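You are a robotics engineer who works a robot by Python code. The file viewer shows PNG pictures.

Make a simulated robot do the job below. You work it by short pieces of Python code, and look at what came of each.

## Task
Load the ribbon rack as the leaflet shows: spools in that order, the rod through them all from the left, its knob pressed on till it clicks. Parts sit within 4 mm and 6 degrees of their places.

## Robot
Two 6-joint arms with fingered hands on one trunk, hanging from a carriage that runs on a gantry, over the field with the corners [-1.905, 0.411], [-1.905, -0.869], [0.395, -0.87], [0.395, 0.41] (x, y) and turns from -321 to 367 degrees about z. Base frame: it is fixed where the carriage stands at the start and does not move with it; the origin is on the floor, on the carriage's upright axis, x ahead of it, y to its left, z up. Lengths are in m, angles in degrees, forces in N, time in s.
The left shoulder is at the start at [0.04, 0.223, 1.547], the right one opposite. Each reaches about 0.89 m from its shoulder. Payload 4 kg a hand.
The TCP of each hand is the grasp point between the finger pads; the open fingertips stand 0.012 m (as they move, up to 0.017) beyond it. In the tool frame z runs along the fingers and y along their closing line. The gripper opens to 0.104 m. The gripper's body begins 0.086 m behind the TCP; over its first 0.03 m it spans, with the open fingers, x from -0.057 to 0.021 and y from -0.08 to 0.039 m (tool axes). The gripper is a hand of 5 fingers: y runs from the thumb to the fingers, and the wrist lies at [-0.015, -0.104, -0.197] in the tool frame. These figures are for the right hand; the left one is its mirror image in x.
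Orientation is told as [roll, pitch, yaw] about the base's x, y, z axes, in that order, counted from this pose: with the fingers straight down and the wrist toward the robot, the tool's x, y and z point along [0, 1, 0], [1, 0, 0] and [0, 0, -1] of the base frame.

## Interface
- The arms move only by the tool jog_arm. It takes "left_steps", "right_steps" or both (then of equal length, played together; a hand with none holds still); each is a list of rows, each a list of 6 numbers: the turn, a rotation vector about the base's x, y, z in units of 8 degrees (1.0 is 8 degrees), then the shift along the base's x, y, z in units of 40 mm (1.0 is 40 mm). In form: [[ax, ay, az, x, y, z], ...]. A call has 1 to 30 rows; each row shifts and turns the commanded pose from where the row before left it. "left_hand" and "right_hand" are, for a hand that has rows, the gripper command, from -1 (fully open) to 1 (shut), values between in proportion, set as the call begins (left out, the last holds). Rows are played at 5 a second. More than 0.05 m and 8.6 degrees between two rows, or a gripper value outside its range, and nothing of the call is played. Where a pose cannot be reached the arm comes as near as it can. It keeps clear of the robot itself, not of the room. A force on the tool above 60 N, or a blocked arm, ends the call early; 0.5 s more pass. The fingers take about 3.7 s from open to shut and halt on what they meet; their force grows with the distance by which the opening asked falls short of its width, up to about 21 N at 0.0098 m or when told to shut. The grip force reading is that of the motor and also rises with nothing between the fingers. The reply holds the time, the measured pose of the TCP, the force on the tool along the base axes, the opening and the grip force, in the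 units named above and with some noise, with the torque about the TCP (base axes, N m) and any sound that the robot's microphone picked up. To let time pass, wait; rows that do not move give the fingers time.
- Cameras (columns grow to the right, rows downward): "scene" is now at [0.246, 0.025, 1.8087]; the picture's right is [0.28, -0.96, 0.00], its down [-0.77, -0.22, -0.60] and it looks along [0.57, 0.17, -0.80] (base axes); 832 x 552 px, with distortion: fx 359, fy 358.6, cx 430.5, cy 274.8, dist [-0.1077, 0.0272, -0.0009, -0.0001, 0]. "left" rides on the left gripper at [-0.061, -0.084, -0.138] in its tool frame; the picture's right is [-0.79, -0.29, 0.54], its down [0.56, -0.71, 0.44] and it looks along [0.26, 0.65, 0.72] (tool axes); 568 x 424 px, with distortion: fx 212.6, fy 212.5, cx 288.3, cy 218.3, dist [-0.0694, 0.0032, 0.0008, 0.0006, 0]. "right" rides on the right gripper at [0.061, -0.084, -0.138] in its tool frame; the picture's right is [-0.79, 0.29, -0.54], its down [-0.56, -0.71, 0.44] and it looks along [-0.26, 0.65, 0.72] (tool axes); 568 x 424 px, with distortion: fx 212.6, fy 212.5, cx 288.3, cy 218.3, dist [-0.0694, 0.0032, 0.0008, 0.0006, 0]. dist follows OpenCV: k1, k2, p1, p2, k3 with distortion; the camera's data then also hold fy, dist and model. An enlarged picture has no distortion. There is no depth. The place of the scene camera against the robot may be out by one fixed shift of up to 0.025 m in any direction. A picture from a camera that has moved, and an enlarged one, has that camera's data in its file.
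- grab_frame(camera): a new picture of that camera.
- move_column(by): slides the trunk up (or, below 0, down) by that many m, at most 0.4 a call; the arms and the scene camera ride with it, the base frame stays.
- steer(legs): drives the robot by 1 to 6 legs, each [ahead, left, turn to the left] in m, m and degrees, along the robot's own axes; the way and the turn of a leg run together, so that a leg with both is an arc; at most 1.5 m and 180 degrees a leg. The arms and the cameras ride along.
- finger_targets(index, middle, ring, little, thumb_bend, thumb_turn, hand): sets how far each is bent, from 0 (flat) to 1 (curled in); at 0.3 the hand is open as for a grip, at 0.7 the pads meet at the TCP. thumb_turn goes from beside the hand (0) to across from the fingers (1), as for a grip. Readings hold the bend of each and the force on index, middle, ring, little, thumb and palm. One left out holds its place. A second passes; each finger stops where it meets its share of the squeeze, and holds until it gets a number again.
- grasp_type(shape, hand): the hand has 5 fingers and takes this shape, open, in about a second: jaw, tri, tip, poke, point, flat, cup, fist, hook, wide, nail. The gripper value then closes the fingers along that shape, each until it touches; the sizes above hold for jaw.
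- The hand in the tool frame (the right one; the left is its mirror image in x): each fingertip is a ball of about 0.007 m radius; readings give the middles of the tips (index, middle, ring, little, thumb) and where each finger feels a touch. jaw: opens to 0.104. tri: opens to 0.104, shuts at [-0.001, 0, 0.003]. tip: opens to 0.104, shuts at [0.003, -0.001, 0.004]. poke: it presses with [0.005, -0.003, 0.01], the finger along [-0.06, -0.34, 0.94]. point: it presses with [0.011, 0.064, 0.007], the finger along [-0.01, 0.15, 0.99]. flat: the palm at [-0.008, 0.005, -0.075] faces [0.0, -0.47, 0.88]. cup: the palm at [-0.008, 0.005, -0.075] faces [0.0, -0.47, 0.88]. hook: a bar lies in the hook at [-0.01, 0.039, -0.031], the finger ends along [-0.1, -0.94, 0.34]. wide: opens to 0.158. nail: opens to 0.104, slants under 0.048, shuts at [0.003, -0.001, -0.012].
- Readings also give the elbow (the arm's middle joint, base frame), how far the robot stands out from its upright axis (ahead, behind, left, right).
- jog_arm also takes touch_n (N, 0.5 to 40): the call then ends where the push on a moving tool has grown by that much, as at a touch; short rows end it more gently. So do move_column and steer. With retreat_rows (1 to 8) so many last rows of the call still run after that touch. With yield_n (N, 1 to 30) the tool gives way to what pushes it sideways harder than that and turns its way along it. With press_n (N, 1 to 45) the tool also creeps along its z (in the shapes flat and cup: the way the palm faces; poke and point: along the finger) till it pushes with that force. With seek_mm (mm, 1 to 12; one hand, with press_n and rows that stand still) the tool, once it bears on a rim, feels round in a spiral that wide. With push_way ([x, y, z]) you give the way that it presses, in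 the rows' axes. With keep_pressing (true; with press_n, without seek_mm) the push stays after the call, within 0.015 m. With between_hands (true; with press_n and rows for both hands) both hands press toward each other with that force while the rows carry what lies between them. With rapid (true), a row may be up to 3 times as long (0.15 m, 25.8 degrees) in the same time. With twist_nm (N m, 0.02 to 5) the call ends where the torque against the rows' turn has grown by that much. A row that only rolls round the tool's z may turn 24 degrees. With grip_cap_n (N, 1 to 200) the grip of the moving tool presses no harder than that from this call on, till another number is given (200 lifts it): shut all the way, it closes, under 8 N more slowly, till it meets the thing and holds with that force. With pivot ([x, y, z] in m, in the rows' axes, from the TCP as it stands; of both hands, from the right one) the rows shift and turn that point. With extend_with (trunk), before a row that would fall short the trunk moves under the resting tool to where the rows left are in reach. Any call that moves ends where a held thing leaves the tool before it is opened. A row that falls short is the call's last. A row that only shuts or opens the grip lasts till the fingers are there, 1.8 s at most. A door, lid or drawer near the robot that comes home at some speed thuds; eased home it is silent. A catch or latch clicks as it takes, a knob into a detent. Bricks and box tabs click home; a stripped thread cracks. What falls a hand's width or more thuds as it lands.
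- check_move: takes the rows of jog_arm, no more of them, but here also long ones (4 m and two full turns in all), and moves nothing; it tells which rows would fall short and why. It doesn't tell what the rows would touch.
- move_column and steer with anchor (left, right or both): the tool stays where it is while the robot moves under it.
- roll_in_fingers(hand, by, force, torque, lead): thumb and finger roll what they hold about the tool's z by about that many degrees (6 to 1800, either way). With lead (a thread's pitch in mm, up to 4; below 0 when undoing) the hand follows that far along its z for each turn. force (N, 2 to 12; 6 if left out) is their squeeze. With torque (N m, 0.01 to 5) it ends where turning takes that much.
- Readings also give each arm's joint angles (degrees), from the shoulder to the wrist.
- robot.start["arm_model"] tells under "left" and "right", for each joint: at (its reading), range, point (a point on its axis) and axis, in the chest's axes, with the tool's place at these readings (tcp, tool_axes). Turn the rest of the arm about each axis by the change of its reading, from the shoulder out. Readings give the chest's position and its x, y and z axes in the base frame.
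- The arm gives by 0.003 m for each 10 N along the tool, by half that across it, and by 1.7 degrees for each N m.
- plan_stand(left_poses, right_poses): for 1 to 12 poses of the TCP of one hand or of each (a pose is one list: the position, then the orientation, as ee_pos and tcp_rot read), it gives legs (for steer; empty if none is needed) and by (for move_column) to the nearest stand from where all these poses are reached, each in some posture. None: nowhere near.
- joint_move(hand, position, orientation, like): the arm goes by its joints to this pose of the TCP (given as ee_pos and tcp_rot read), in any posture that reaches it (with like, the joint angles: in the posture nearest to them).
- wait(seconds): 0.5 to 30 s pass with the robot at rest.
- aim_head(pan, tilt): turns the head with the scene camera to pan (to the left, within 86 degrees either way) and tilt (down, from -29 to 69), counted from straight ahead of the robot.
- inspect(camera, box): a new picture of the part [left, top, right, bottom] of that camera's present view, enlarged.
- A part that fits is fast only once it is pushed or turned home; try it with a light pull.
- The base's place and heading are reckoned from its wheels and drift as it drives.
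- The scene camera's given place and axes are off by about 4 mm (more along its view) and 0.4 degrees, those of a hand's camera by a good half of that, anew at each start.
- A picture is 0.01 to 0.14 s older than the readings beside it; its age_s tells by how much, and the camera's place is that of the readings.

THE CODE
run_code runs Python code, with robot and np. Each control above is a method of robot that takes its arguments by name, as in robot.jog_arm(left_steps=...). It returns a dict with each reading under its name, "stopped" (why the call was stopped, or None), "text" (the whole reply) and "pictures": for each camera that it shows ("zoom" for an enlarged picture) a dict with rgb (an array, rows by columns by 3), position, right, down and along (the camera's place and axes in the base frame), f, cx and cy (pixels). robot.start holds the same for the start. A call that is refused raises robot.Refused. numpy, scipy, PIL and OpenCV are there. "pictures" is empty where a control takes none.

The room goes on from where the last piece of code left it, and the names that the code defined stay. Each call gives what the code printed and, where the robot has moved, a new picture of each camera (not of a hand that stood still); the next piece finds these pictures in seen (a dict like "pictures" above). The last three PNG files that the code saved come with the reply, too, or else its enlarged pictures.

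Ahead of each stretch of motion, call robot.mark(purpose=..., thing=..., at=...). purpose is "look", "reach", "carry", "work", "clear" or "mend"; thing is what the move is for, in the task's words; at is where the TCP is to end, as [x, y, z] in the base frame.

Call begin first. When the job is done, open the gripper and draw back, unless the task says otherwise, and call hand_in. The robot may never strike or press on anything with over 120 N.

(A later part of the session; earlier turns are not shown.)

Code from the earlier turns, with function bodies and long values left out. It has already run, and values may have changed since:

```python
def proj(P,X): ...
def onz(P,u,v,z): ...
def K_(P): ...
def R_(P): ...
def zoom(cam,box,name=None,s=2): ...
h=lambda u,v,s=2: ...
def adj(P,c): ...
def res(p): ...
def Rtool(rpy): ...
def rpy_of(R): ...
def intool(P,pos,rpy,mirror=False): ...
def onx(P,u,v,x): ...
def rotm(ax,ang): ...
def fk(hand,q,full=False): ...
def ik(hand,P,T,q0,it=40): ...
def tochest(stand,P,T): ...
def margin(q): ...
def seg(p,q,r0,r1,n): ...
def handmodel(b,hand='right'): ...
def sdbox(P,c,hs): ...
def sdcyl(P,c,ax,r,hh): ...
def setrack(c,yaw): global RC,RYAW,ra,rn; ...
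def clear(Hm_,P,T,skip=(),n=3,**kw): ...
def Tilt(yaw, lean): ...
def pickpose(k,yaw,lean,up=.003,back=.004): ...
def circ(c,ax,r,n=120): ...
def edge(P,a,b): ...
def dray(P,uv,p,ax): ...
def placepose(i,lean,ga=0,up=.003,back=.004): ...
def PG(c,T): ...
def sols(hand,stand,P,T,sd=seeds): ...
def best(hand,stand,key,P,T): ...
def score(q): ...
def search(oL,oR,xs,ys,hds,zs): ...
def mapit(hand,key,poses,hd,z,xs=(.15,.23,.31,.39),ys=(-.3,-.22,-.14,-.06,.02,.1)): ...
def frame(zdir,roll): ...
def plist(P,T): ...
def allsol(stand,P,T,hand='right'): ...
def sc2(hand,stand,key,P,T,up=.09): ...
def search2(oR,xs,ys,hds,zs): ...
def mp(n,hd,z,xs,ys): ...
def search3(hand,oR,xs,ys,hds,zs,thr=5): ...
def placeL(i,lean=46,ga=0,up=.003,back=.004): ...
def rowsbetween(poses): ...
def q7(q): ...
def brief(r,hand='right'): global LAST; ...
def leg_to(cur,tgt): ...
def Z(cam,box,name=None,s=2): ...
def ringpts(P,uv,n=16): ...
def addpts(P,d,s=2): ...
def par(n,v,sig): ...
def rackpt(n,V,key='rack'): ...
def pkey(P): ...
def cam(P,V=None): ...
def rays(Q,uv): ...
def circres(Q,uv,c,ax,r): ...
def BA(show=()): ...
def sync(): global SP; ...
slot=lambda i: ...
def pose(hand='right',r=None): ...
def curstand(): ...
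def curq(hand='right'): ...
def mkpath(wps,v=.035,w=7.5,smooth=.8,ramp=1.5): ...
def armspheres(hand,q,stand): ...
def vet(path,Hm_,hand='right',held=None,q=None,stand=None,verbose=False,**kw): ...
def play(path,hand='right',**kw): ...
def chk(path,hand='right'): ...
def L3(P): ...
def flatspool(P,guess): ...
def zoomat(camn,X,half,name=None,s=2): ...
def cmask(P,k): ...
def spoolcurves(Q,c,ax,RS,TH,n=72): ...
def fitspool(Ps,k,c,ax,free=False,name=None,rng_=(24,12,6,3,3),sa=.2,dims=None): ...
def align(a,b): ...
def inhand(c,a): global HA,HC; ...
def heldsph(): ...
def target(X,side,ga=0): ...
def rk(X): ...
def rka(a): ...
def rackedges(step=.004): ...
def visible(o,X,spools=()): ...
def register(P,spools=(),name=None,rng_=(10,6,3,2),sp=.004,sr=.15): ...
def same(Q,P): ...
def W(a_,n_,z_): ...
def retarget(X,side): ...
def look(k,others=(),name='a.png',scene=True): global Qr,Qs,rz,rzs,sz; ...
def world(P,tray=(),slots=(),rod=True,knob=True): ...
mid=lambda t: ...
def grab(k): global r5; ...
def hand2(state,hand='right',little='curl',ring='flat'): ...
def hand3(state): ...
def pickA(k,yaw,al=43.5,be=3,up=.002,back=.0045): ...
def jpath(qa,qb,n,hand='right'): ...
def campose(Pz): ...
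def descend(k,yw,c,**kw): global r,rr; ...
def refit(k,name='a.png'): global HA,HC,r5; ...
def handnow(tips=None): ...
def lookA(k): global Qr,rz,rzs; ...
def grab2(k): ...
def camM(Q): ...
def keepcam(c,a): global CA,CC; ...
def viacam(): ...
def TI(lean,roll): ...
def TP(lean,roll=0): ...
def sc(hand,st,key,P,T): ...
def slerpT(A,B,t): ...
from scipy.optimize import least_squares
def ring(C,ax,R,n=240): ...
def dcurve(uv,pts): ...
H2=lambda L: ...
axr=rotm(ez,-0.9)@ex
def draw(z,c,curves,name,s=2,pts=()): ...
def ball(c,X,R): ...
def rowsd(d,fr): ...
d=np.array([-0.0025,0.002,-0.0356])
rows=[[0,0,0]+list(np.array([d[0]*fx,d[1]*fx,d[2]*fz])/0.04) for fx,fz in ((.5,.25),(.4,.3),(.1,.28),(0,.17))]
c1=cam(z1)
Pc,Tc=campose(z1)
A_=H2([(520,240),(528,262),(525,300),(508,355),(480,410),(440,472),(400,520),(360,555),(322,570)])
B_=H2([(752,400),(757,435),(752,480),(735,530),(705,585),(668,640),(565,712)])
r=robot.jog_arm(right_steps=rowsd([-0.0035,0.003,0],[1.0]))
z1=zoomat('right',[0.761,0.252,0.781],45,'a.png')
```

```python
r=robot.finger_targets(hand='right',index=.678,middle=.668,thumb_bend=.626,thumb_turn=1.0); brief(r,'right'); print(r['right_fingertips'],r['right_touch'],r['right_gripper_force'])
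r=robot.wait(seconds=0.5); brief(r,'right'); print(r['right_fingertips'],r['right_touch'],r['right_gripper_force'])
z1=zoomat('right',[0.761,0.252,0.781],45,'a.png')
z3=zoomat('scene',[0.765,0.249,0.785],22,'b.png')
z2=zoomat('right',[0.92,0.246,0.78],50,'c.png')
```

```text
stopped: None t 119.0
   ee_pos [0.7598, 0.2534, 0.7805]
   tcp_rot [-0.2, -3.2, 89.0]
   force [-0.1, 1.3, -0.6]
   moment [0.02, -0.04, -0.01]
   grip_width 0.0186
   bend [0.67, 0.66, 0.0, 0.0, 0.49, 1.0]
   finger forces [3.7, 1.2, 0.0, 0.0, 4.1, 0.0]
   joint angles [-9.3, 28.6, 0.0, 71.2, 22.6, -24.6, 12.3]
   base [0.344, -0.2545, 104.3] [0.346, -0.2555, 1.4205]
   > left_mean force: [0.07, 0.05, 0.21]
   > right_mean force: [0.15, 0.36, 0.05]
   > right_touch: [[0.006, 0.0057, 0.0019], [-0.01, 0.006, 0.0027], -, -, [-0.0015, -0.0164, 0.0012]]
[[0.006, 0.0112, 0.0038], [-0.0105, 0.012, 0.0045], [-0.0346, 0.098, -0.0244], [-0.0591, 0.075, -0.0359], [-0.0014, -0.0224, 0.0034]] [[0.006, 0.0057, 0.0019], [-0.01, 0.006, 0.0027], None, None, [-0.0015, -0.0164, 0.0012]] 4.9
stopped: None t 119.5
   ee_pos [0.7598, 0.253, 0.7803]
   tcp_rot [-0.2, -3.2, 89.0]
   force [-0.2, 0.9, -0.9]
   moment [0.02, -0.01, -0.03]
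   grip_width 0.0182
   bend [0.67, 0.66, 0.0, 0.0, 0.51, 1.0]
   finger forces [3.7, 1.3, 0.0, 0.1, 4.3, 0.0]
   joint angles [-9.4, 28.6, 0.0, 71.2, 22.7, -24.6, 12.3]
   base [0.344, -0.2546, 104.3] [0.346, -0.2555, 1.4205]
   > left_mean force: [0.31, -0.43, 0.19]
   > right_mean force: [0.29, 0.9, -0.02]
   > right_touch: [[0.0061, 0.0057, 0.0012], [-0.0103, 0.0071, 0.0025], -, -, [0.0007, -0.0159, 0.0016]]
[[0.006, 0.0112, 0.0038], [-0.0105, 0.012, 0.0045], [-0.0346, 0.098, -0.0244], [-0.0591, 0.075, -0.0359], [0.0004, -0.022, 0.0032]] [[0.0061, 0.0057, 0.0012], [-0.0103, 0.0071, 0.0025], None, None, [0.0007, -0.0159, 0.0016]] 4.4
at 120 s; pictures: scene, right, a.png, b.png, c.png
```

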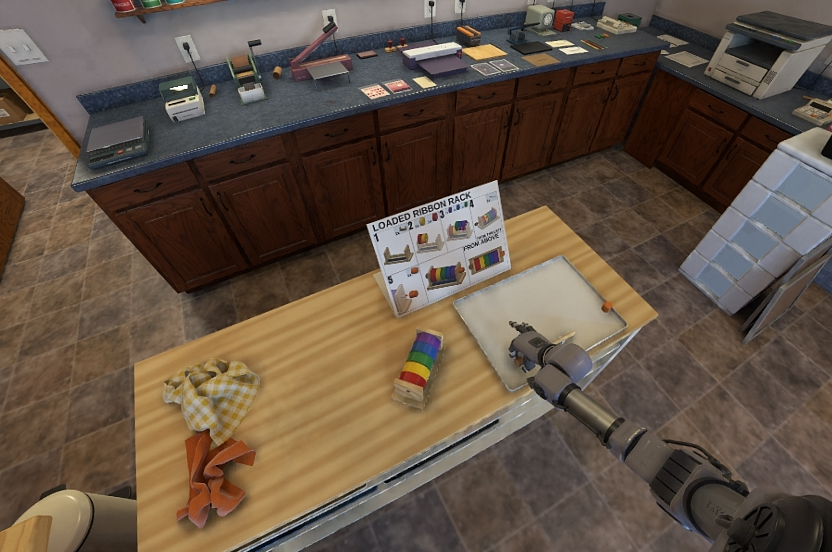

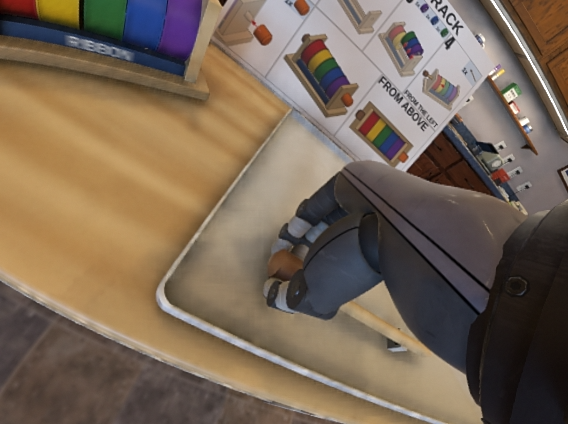

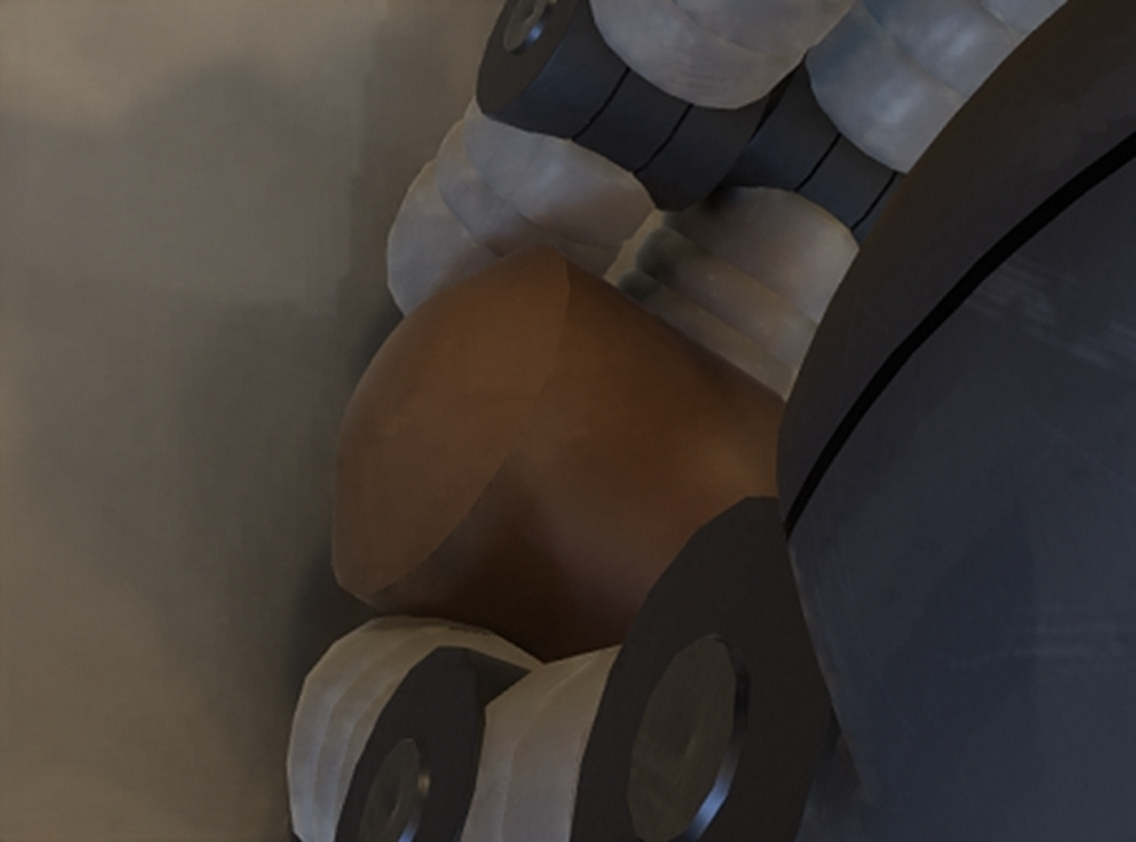

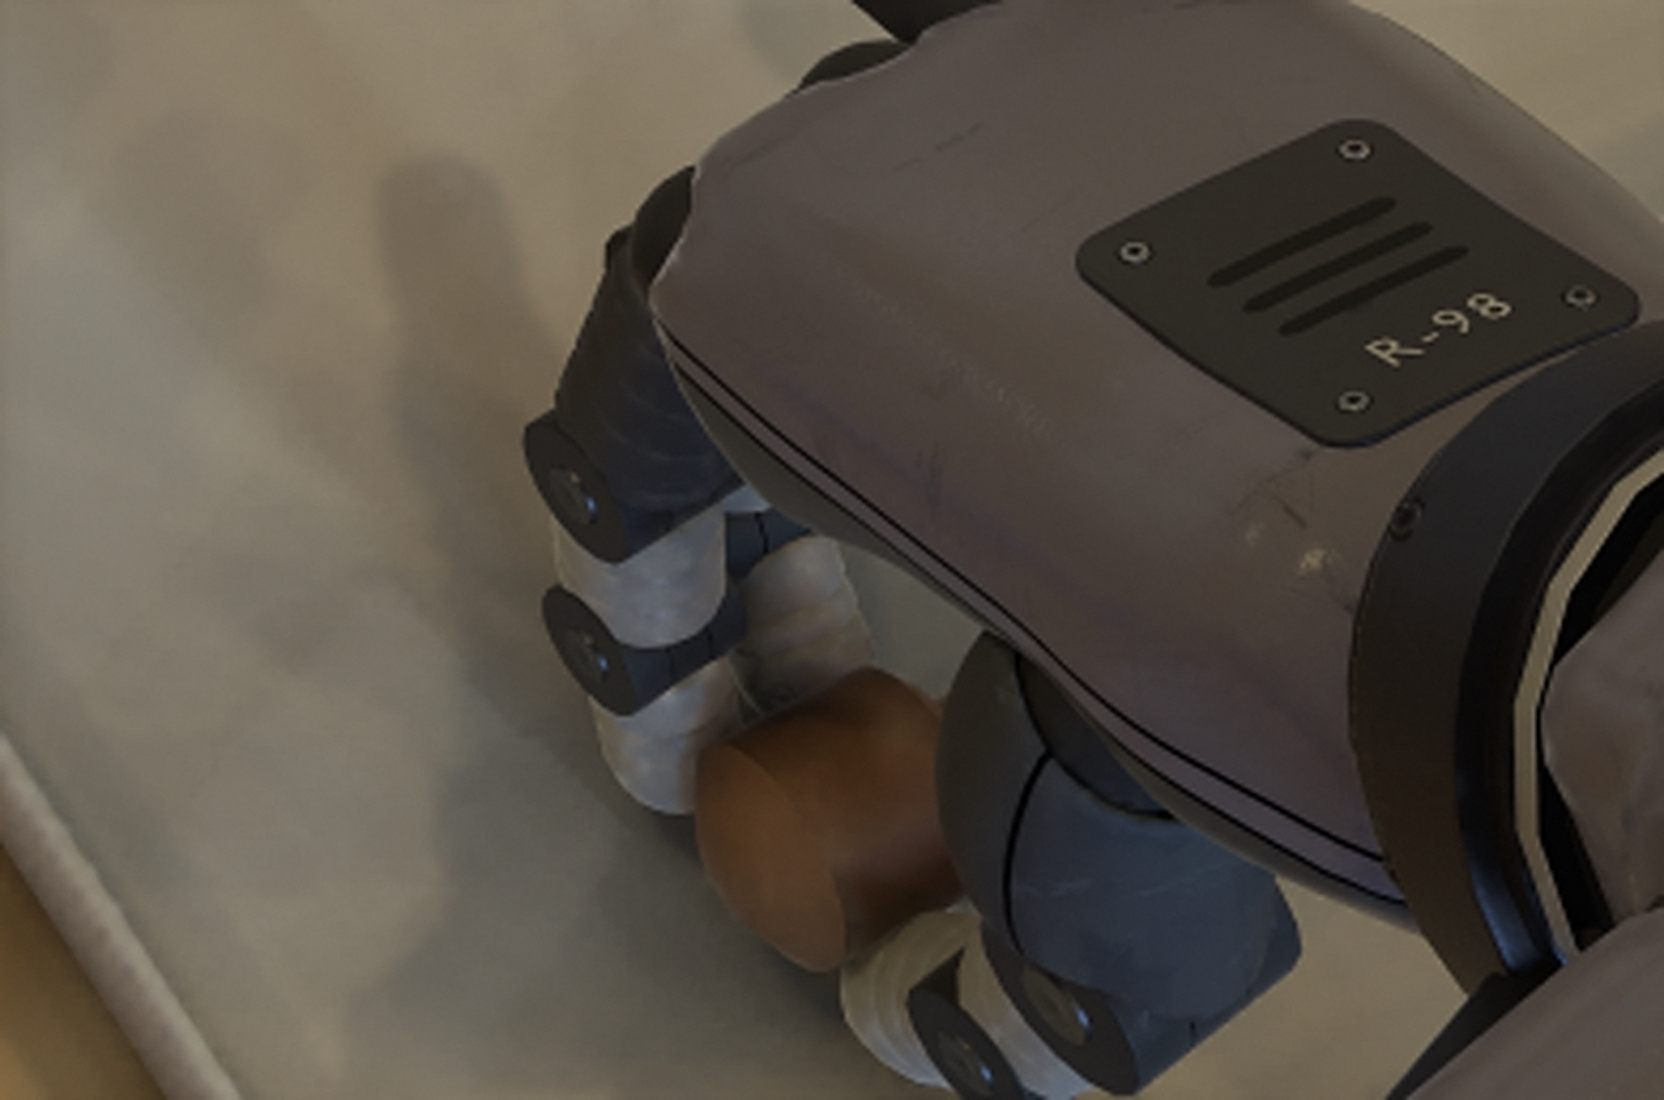

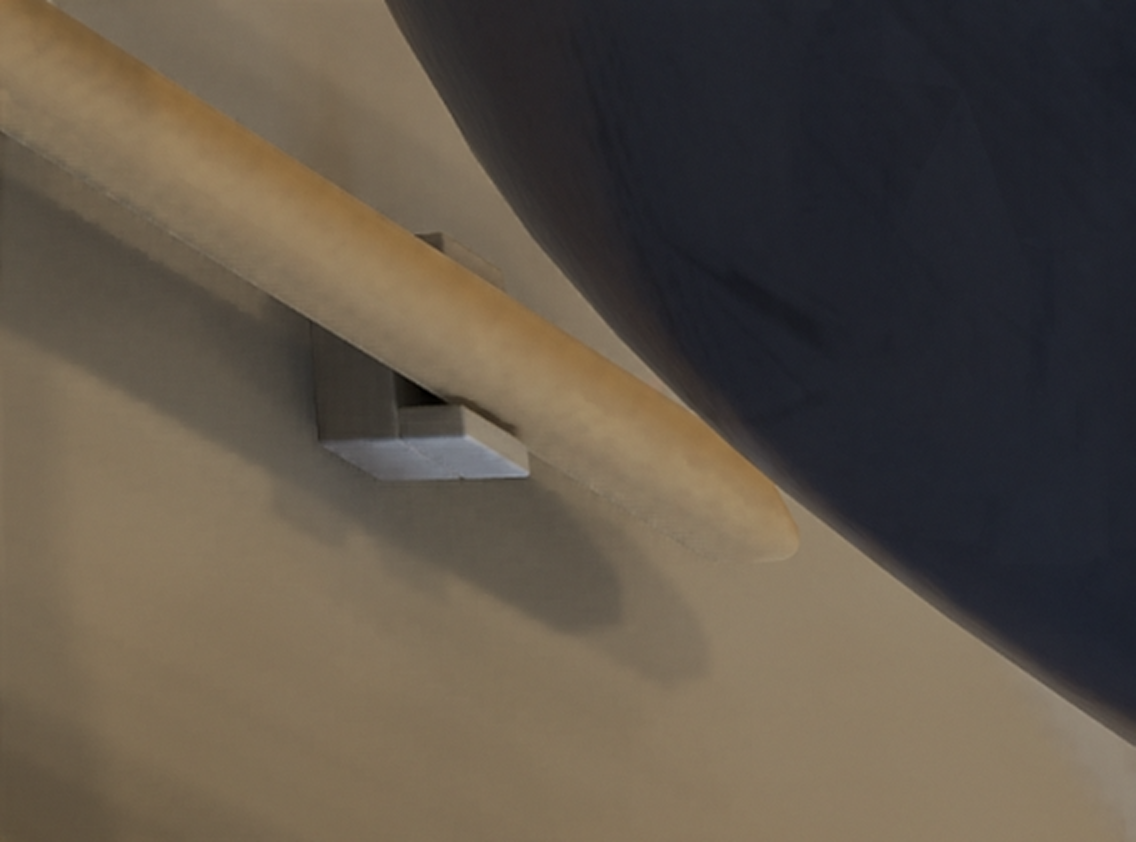

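```python
r=robot.finger_targets(hand='right',index=.684,middle=.680,thumb_bend=.67); brief(r,'right'); print(r['right_fingertips'],r['right_gripper_force'])
z1=zoomat('right',[0.761,0.252,0.781],45,'a.png')
z2=zoomat('right',[0.92,0.246,0.78],50,'c.png')
```

```text
stopped: None t 120.8
   ee_pos [0.76, 0.2537, 0.7784]
   tcp_rot [-0.2, -3.2, 89.0]
   force [-0.2, 0.3, 0.6]
   moment [0.0, 0.02, 0.04]
   grip_width 0.0124
   bend [0.68, 0.68, 0.0, 0.0, 0.48, 1.0]
   finger forces [0.0, 0.1, 0.0, 0.0, 0.1, 0.1]
   joint angles [-9.4, 28.6, 0.0, 71.2, 22.6, -24.6, 12.3]
   base [0.344, -0.2546, 104.3] [0.346, -0.2556, 1.4205]
   > left_mean force: [0.03, -0.14, 0.42]
   > right_mean force: [0.01, 0.59, -0.02]
[[0.0057, 0.0104, 0.004], [-0.0097, 0.0099, 0.0036], [-0.0346, 0.098, -0.0244], [-0.0591, 0.075, -0.0359], [0.0007, -0.0165, 0.0029]] 0.1
at 121 s; pictures: scene, right, a.png, c.png
```

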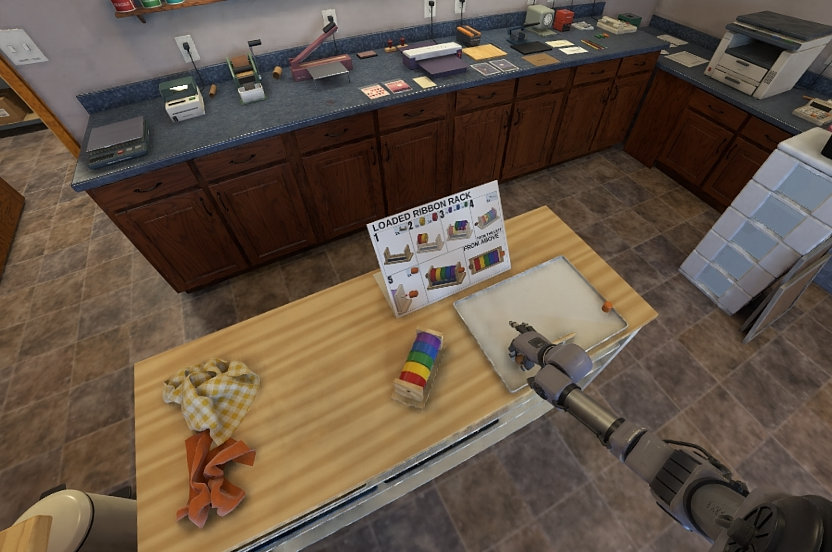

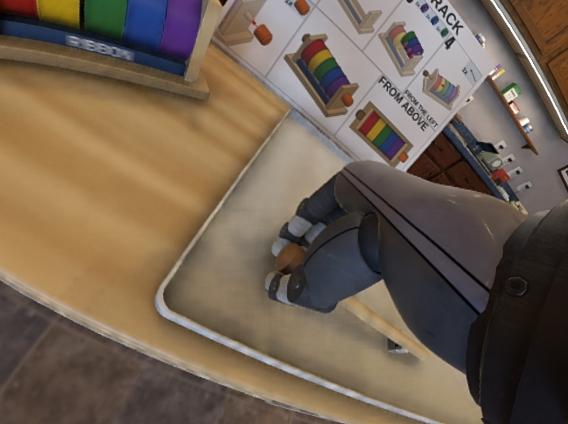

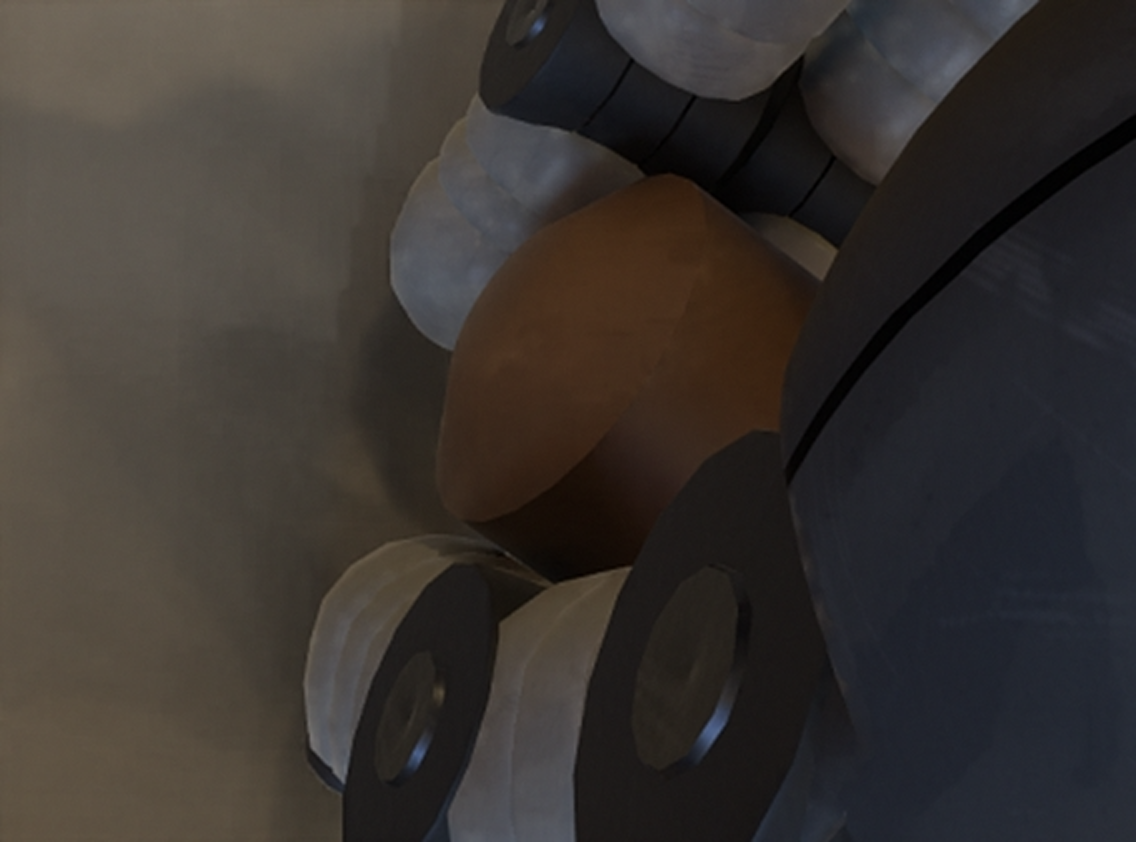

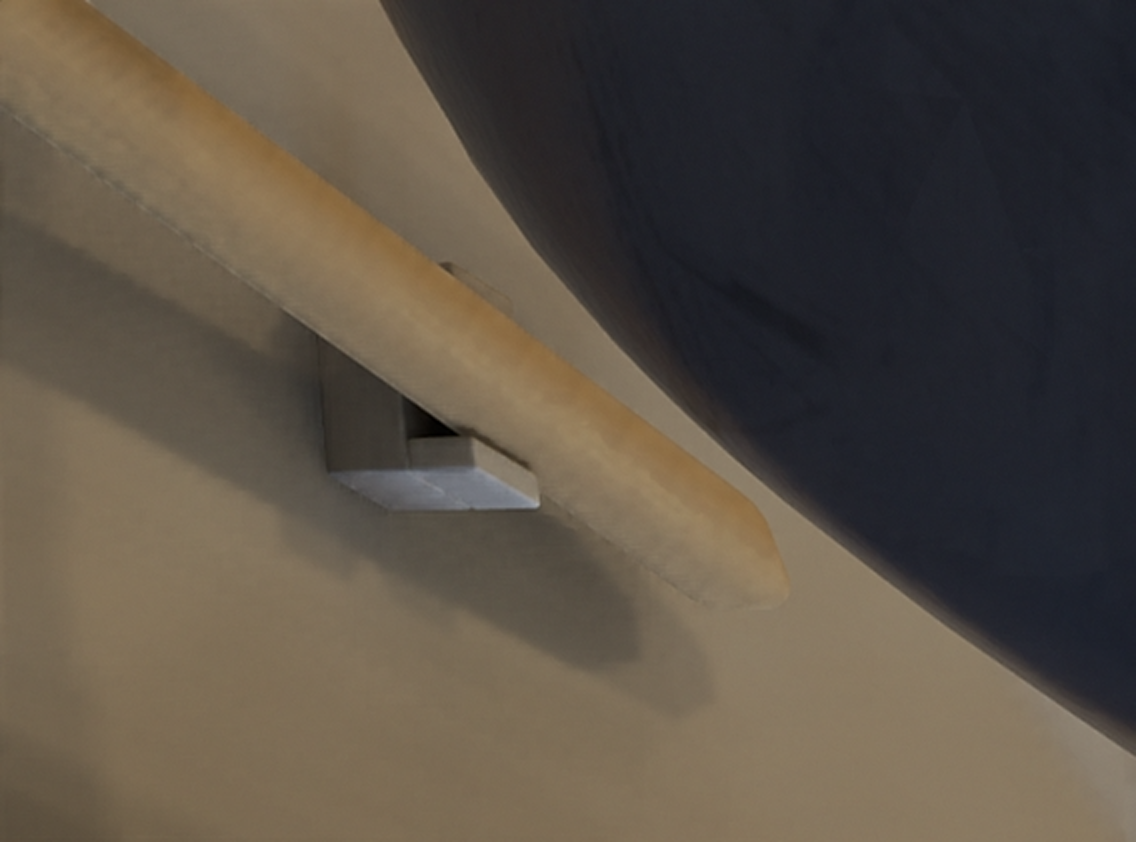

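```python
robot.mark(purpose='mend',thing='rod',at=[0.760,0.2535,0.782])
r=robot.finger_targets(hand='right',index=.612,middle=.612,thumb_bend=.595); brief(r,'right'); print(r['right_fingertips'],r['right_gripper_force'])
z1=zoomat('right',[0.761,0.252,0.781],45,'a.png')
z3=zoomat('scene',[0.765,0.249,0.785],22,'b.png')
z2=zoomat('right',[0.92,0.246,0.78],50,'c.png')
```

```text
stopped: None t 121.9
   ee_pos [0.76, 0.2538, 0.7786]
   tcp_rot [-0.2, -3.2, 89.0]
   force [0.2, 0.8, 0.9]
   moment [-0.01, 0.0, 0.0]
   grip_width 0.0276
   bend [0.61, 0.61, 0.0, 0.0, 0.49, 1.0]
   finger forces [0.0, 0.0, 0.0, 0.1, 0.1, 0.0]
   joint angles [-9.4, 28.6, 0.0, 71.2, 22.6, -24.6, 12.3]
   base [0.344, -0.2546, 104.3] [0.346, -0.2556, 1.4205]
   > left_mean force: [-0.2, -0.03, 0.2]
   > right_mean force: [0.16, -0.19, 0.05]
[[0.0068, 0.0189, 0.0035], [-0.0105, 0.0195, 0.0045], [-0.0346, 0.098, -0.0244], [-0.0591, 0.075, -0.0359], [-0.0003, -0.0232, 0.0029]] 0.0
at 122 s; pictures: scene, right, a.png, b.png, c.png
```

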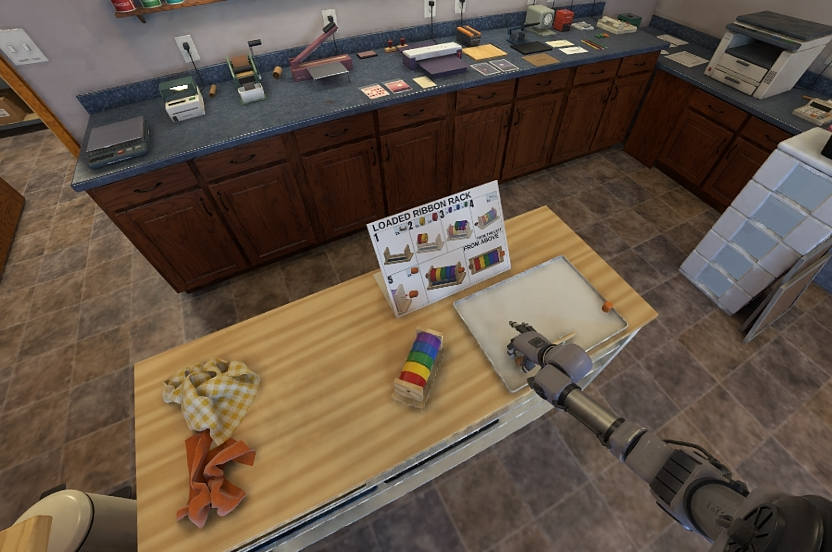

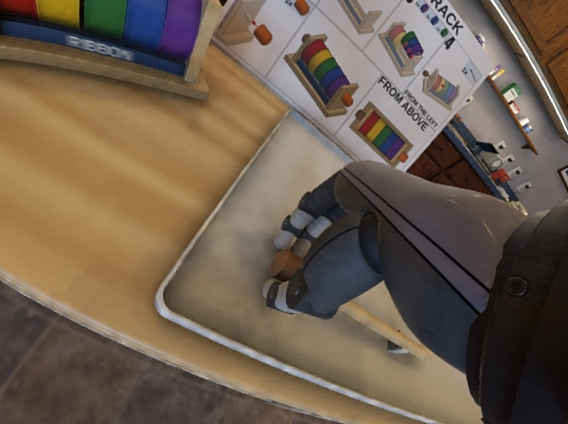

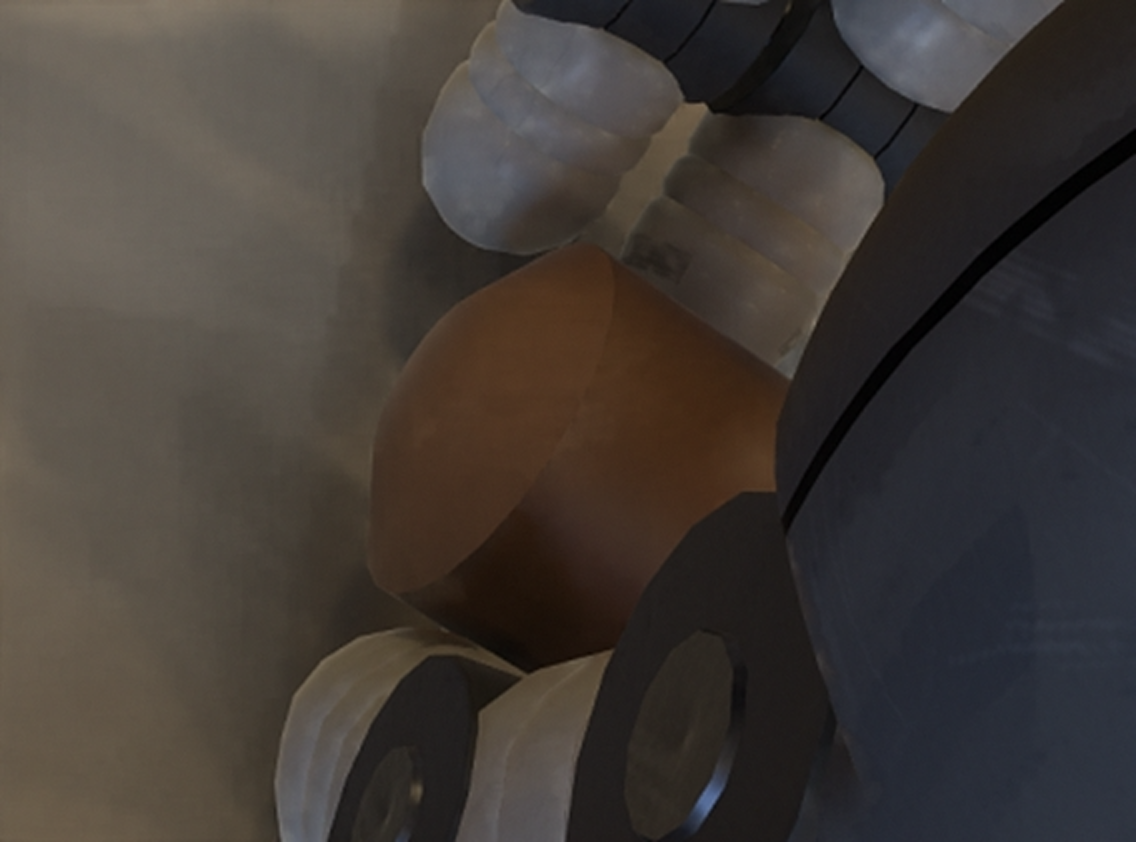

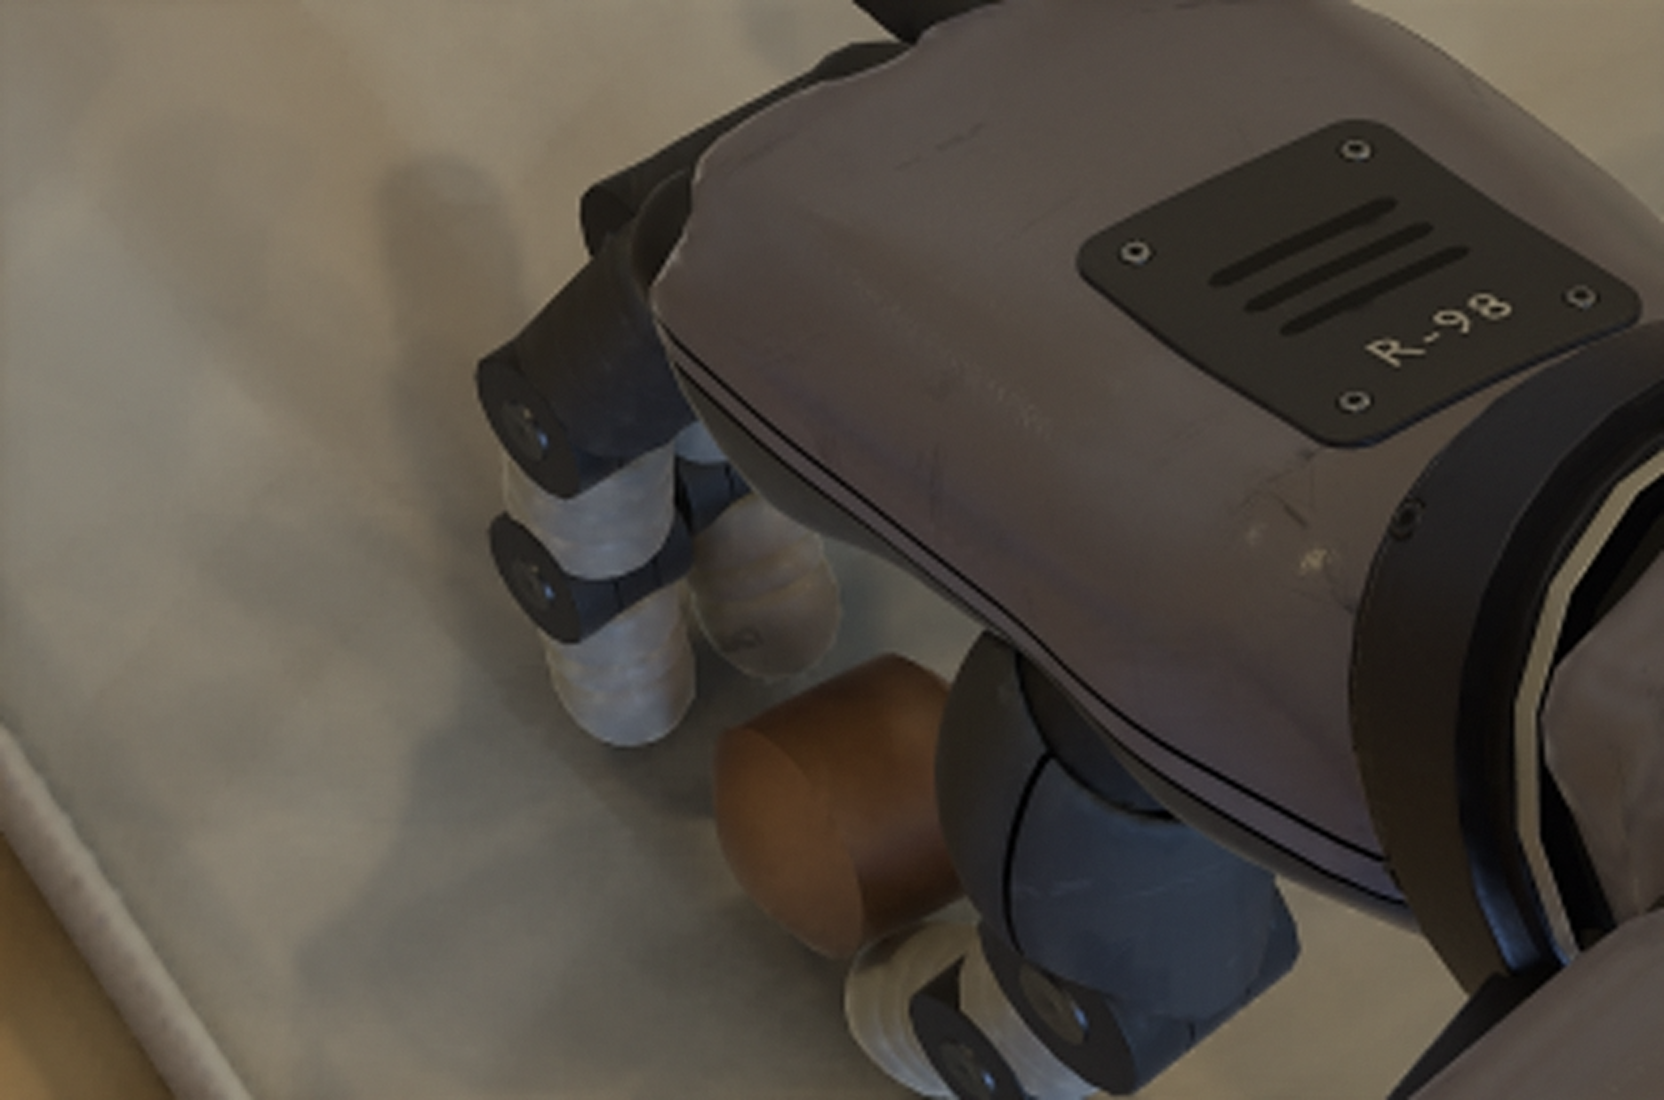

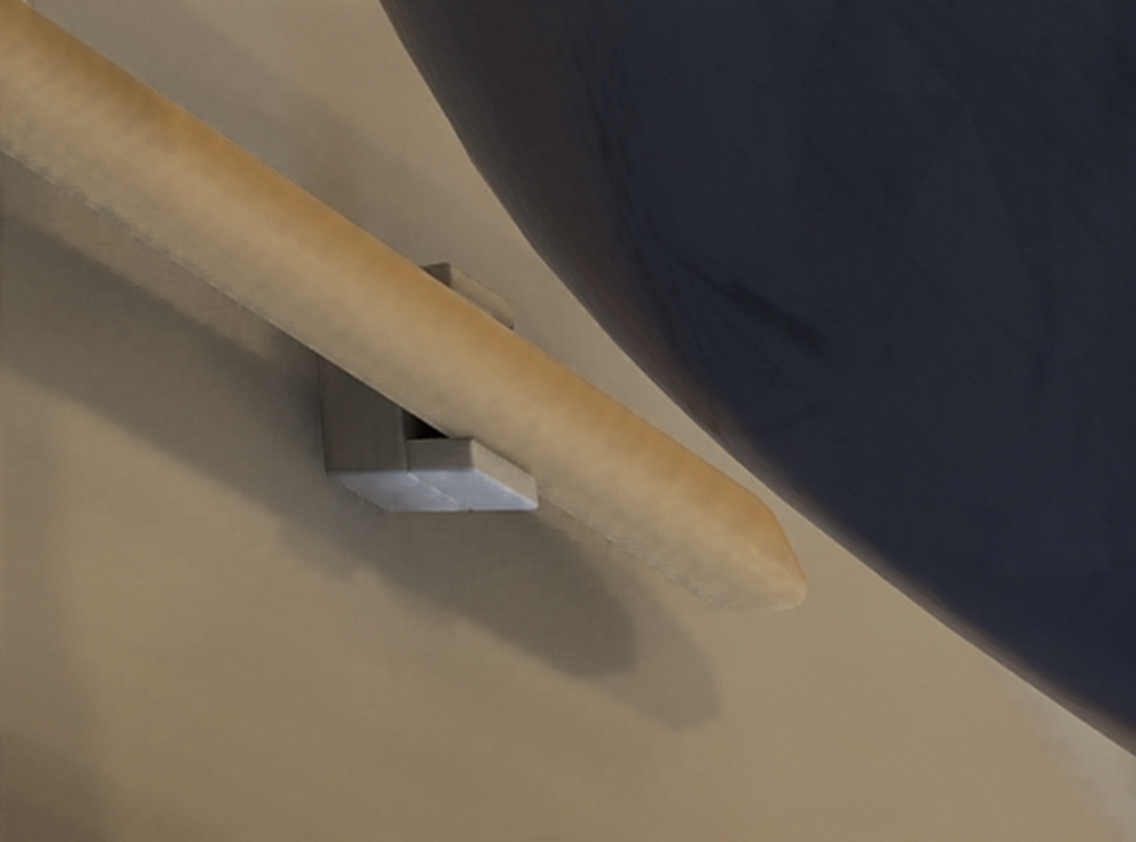

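```python
za=zoomat('scene',[0.765,0.249,0.79],22); zb=zoomat('scene',[0.765,0.249,0.785],22)
ca,cb=cam(za),cam(zb)
print([ (c['f'],c['cx'],c['cy'],np.round(c['position'],4)) for c in (ca,cb)])
for zs_ in (0.90,0.92):
    X1=onz(ca,*h(1243,96,2),zs_+0.036); X2=onz(cb,*h(1184,262,2),zs_); X3=onz(cb,*h(1133,252,2),zs_)
    Hh1=onz(ca,*h(790,988,2),0.778);Hh2=onz(cb,*h(815,960,2),0.778)
    print(np.round((X2-X1)*1000,1),np.round((X3-X2)*1000,1),np.round((Hh2-Hh1)*1000,1))
c1=cam(z1); Pc,Tc=campose(z1)
A_=H2([(603,250),(613,275),(612,320),(595,375),(565,435),(525,490),(480,545),(440,580),(398,595)])
def sil(c,C,ax,R,L=0.02):
    v=np.array(c['position'])-C; v-=ax*(v@ax); dd=np.linalg.norm(v); v/=dd; w=np.cross(ax,v); s=R/dd
    return [np.array([C+R*(v*s+sg*w*np.sqrt(1-s*s))+ax*t for t in (-0.01,L+0.01)]) for sg in (1,-1)]
S_=H2([(660,288),(770,365),(430,614),(510,660)])
for R in (0.0119,0.012):
    def f(x):
        C=x[:3]; ss=sil(c1,C,axr,R)
        return np.r_[dcurve(proj(c1,ring(C,axr,R)),A_),np.minimum(dcurve(proj(c1,ss[0]),S_),dcurve(proj(c1,ss[1]),S_))]
    s=least_squares(f,[0.755,0.249,0.78],x_scale=1e-3); C=s.x[:3]+axr*0.00915
    print(R,s.x,np.round(s.fun,1),'tool',np.round((C-Pc)@Tc*1000,1))
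```

```text
[(4939.7, -818.7, -789.9, array([ 0.3488, -0.0092,  1.6912])), (4939.7, -819.3, -803.9, array([ 0.3488, -0.0092,  1.6912]))]
[  3.   -1.2 -36. ] [-3.4  2.9  0. ] [ 2.3 -1.2  0. ]
[  3.5  -0.9 -36. ] [-3.3  2.8 -0. ] [ 2.3 -1.2  0. ]
0.0119 [0.7545 0.2479 0.7835] [0.5 0.2 0.9 1.1 0.6 1.5 1.1 0.3 1.1 0.4 1.3 0.3 0.8] tool [-3.4 -5.3 -5. ]
0.012 [0.755  0.2486 0.7824] [0.5 0.2 0.9 1.1 0.6 1.5 1.1 0.3 1.1 0.4 1.3 0.3 0.8] tool [-3.8 -4.7 -3.8]
at 122 s; pictures: 339_zoom.png, 341_zoom.png
```

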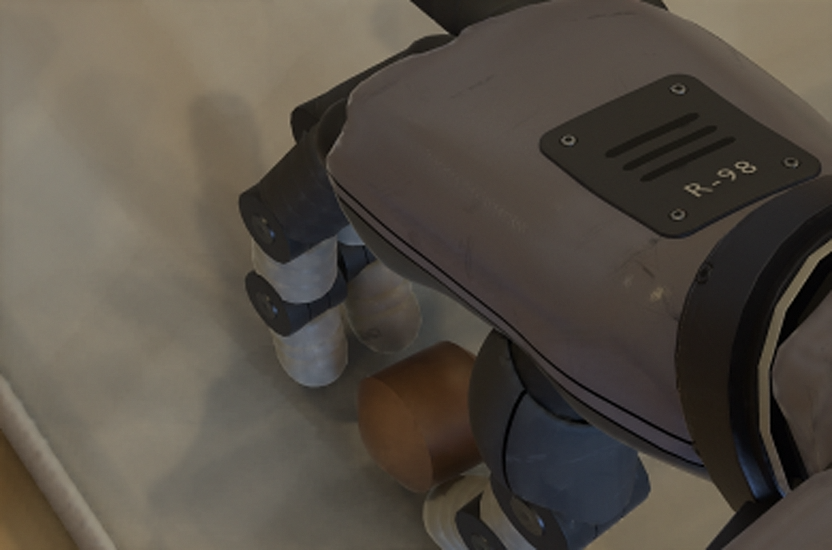

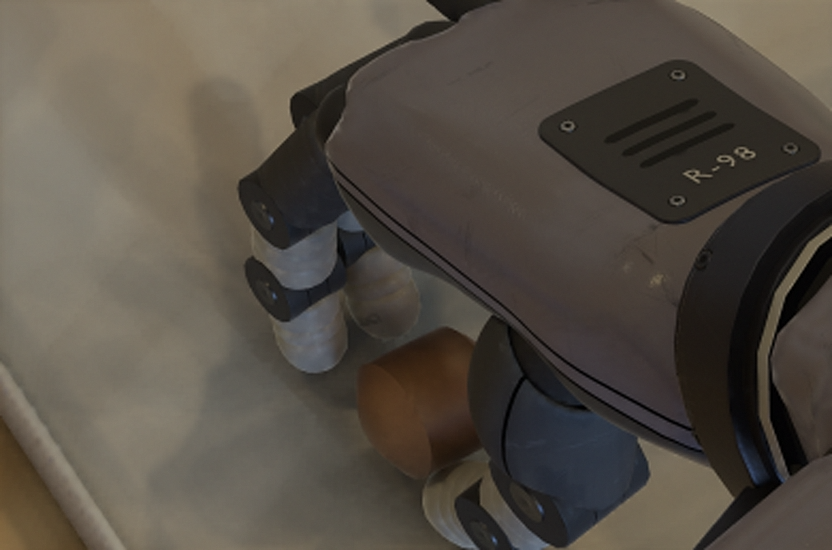

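```python
from scipy.ndimage import gaussian_filter, map_coordinates
def edgesnap(rgb,p0,p1,n=12,rng=6,sig=1.0):
    im=[gaussian_filter(rgb[...,k].astype(float),sig) for k in range(3)]
    p0=np.array(p0,float);p1=np.array(p1,float);d=(p1-p0)/np.linalg.norm(p1-p0);nr=np.array([-d[1],d[0]])
    ts=np.arange(-rng,rng+.01,0.1);out=[]
    for s in np.linspace(0,1,n):
        p=p0+s*(p1-p0); g=0
        for k in range(3):
            pr=np.mean([map_coordinates(im[k],[(p+o*d)[1]+ts*nr[1],(p+o*d)[0]+ts*nr[0]],order=3) for o in (-2,0,2)],0)
            g=g+np.gradient(pr)**2
        out.append(p+ts[np.argmax(g)]*nr)
    return np.array(out)
z1=zoomat('right',[0.761,0.252,0.781],45,'a.png'); c1=cam(z1); Pc,Tc=campose(z1)
E1=edgesnap(z1['rgb'],h(630,268,2),h(775,368,2),rng=5); E2=edgesnap(z1['rgb'],h(410,602,2),h(515,663,2),rng=5)
S_=np.r_[E1,E2]
for R in (0.012,):
    def f(x):
        C=x[:3]; ss=sil(c1,C,axr,R)
        return np.r_[0.3*dcurve(proj(c1,ring(C,axr,R)),A_[1:-1]),np.minimum(dcurve(proj(c1,ss[0]),S_),dcurve(proj(c1,ss[1]),S_))]
    s=least_squares(f,[0.755,0.249,0.78],x_scale=1e-3,loss='soft_l1',f_scale=0.4); C=s.x[:3]+axr*0.00915
    print(R,s.x,np.round(s.fun,1),'tool',np.round((C-Pc)@Tc*1000,1))
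draw(z1,c1,[ring(s.x[:3],axr,R)]+sil(c1,s.x[:3],axr,R),'a.png')
z3=zoomat('scene',[0.86,0.249,0.785],50,'b.png')
```

```text
0.012 [0.755  0.2485 0.7823] [0.2 0.4 0.4 0.2 0.5 0.4 0.3 3.1 1.1 0.3 0.1 0.5 0.5 0.3 0.3 0.2 0.1 0.2 0.2 0.1 0.6 0.7 0.8 0.7 0.5 0.4 0.4 0.4 0.6 0.6 0.6] tool [-3.9 -4.8 -3.7]
at 122 s; pictures: a.png, b.png
```

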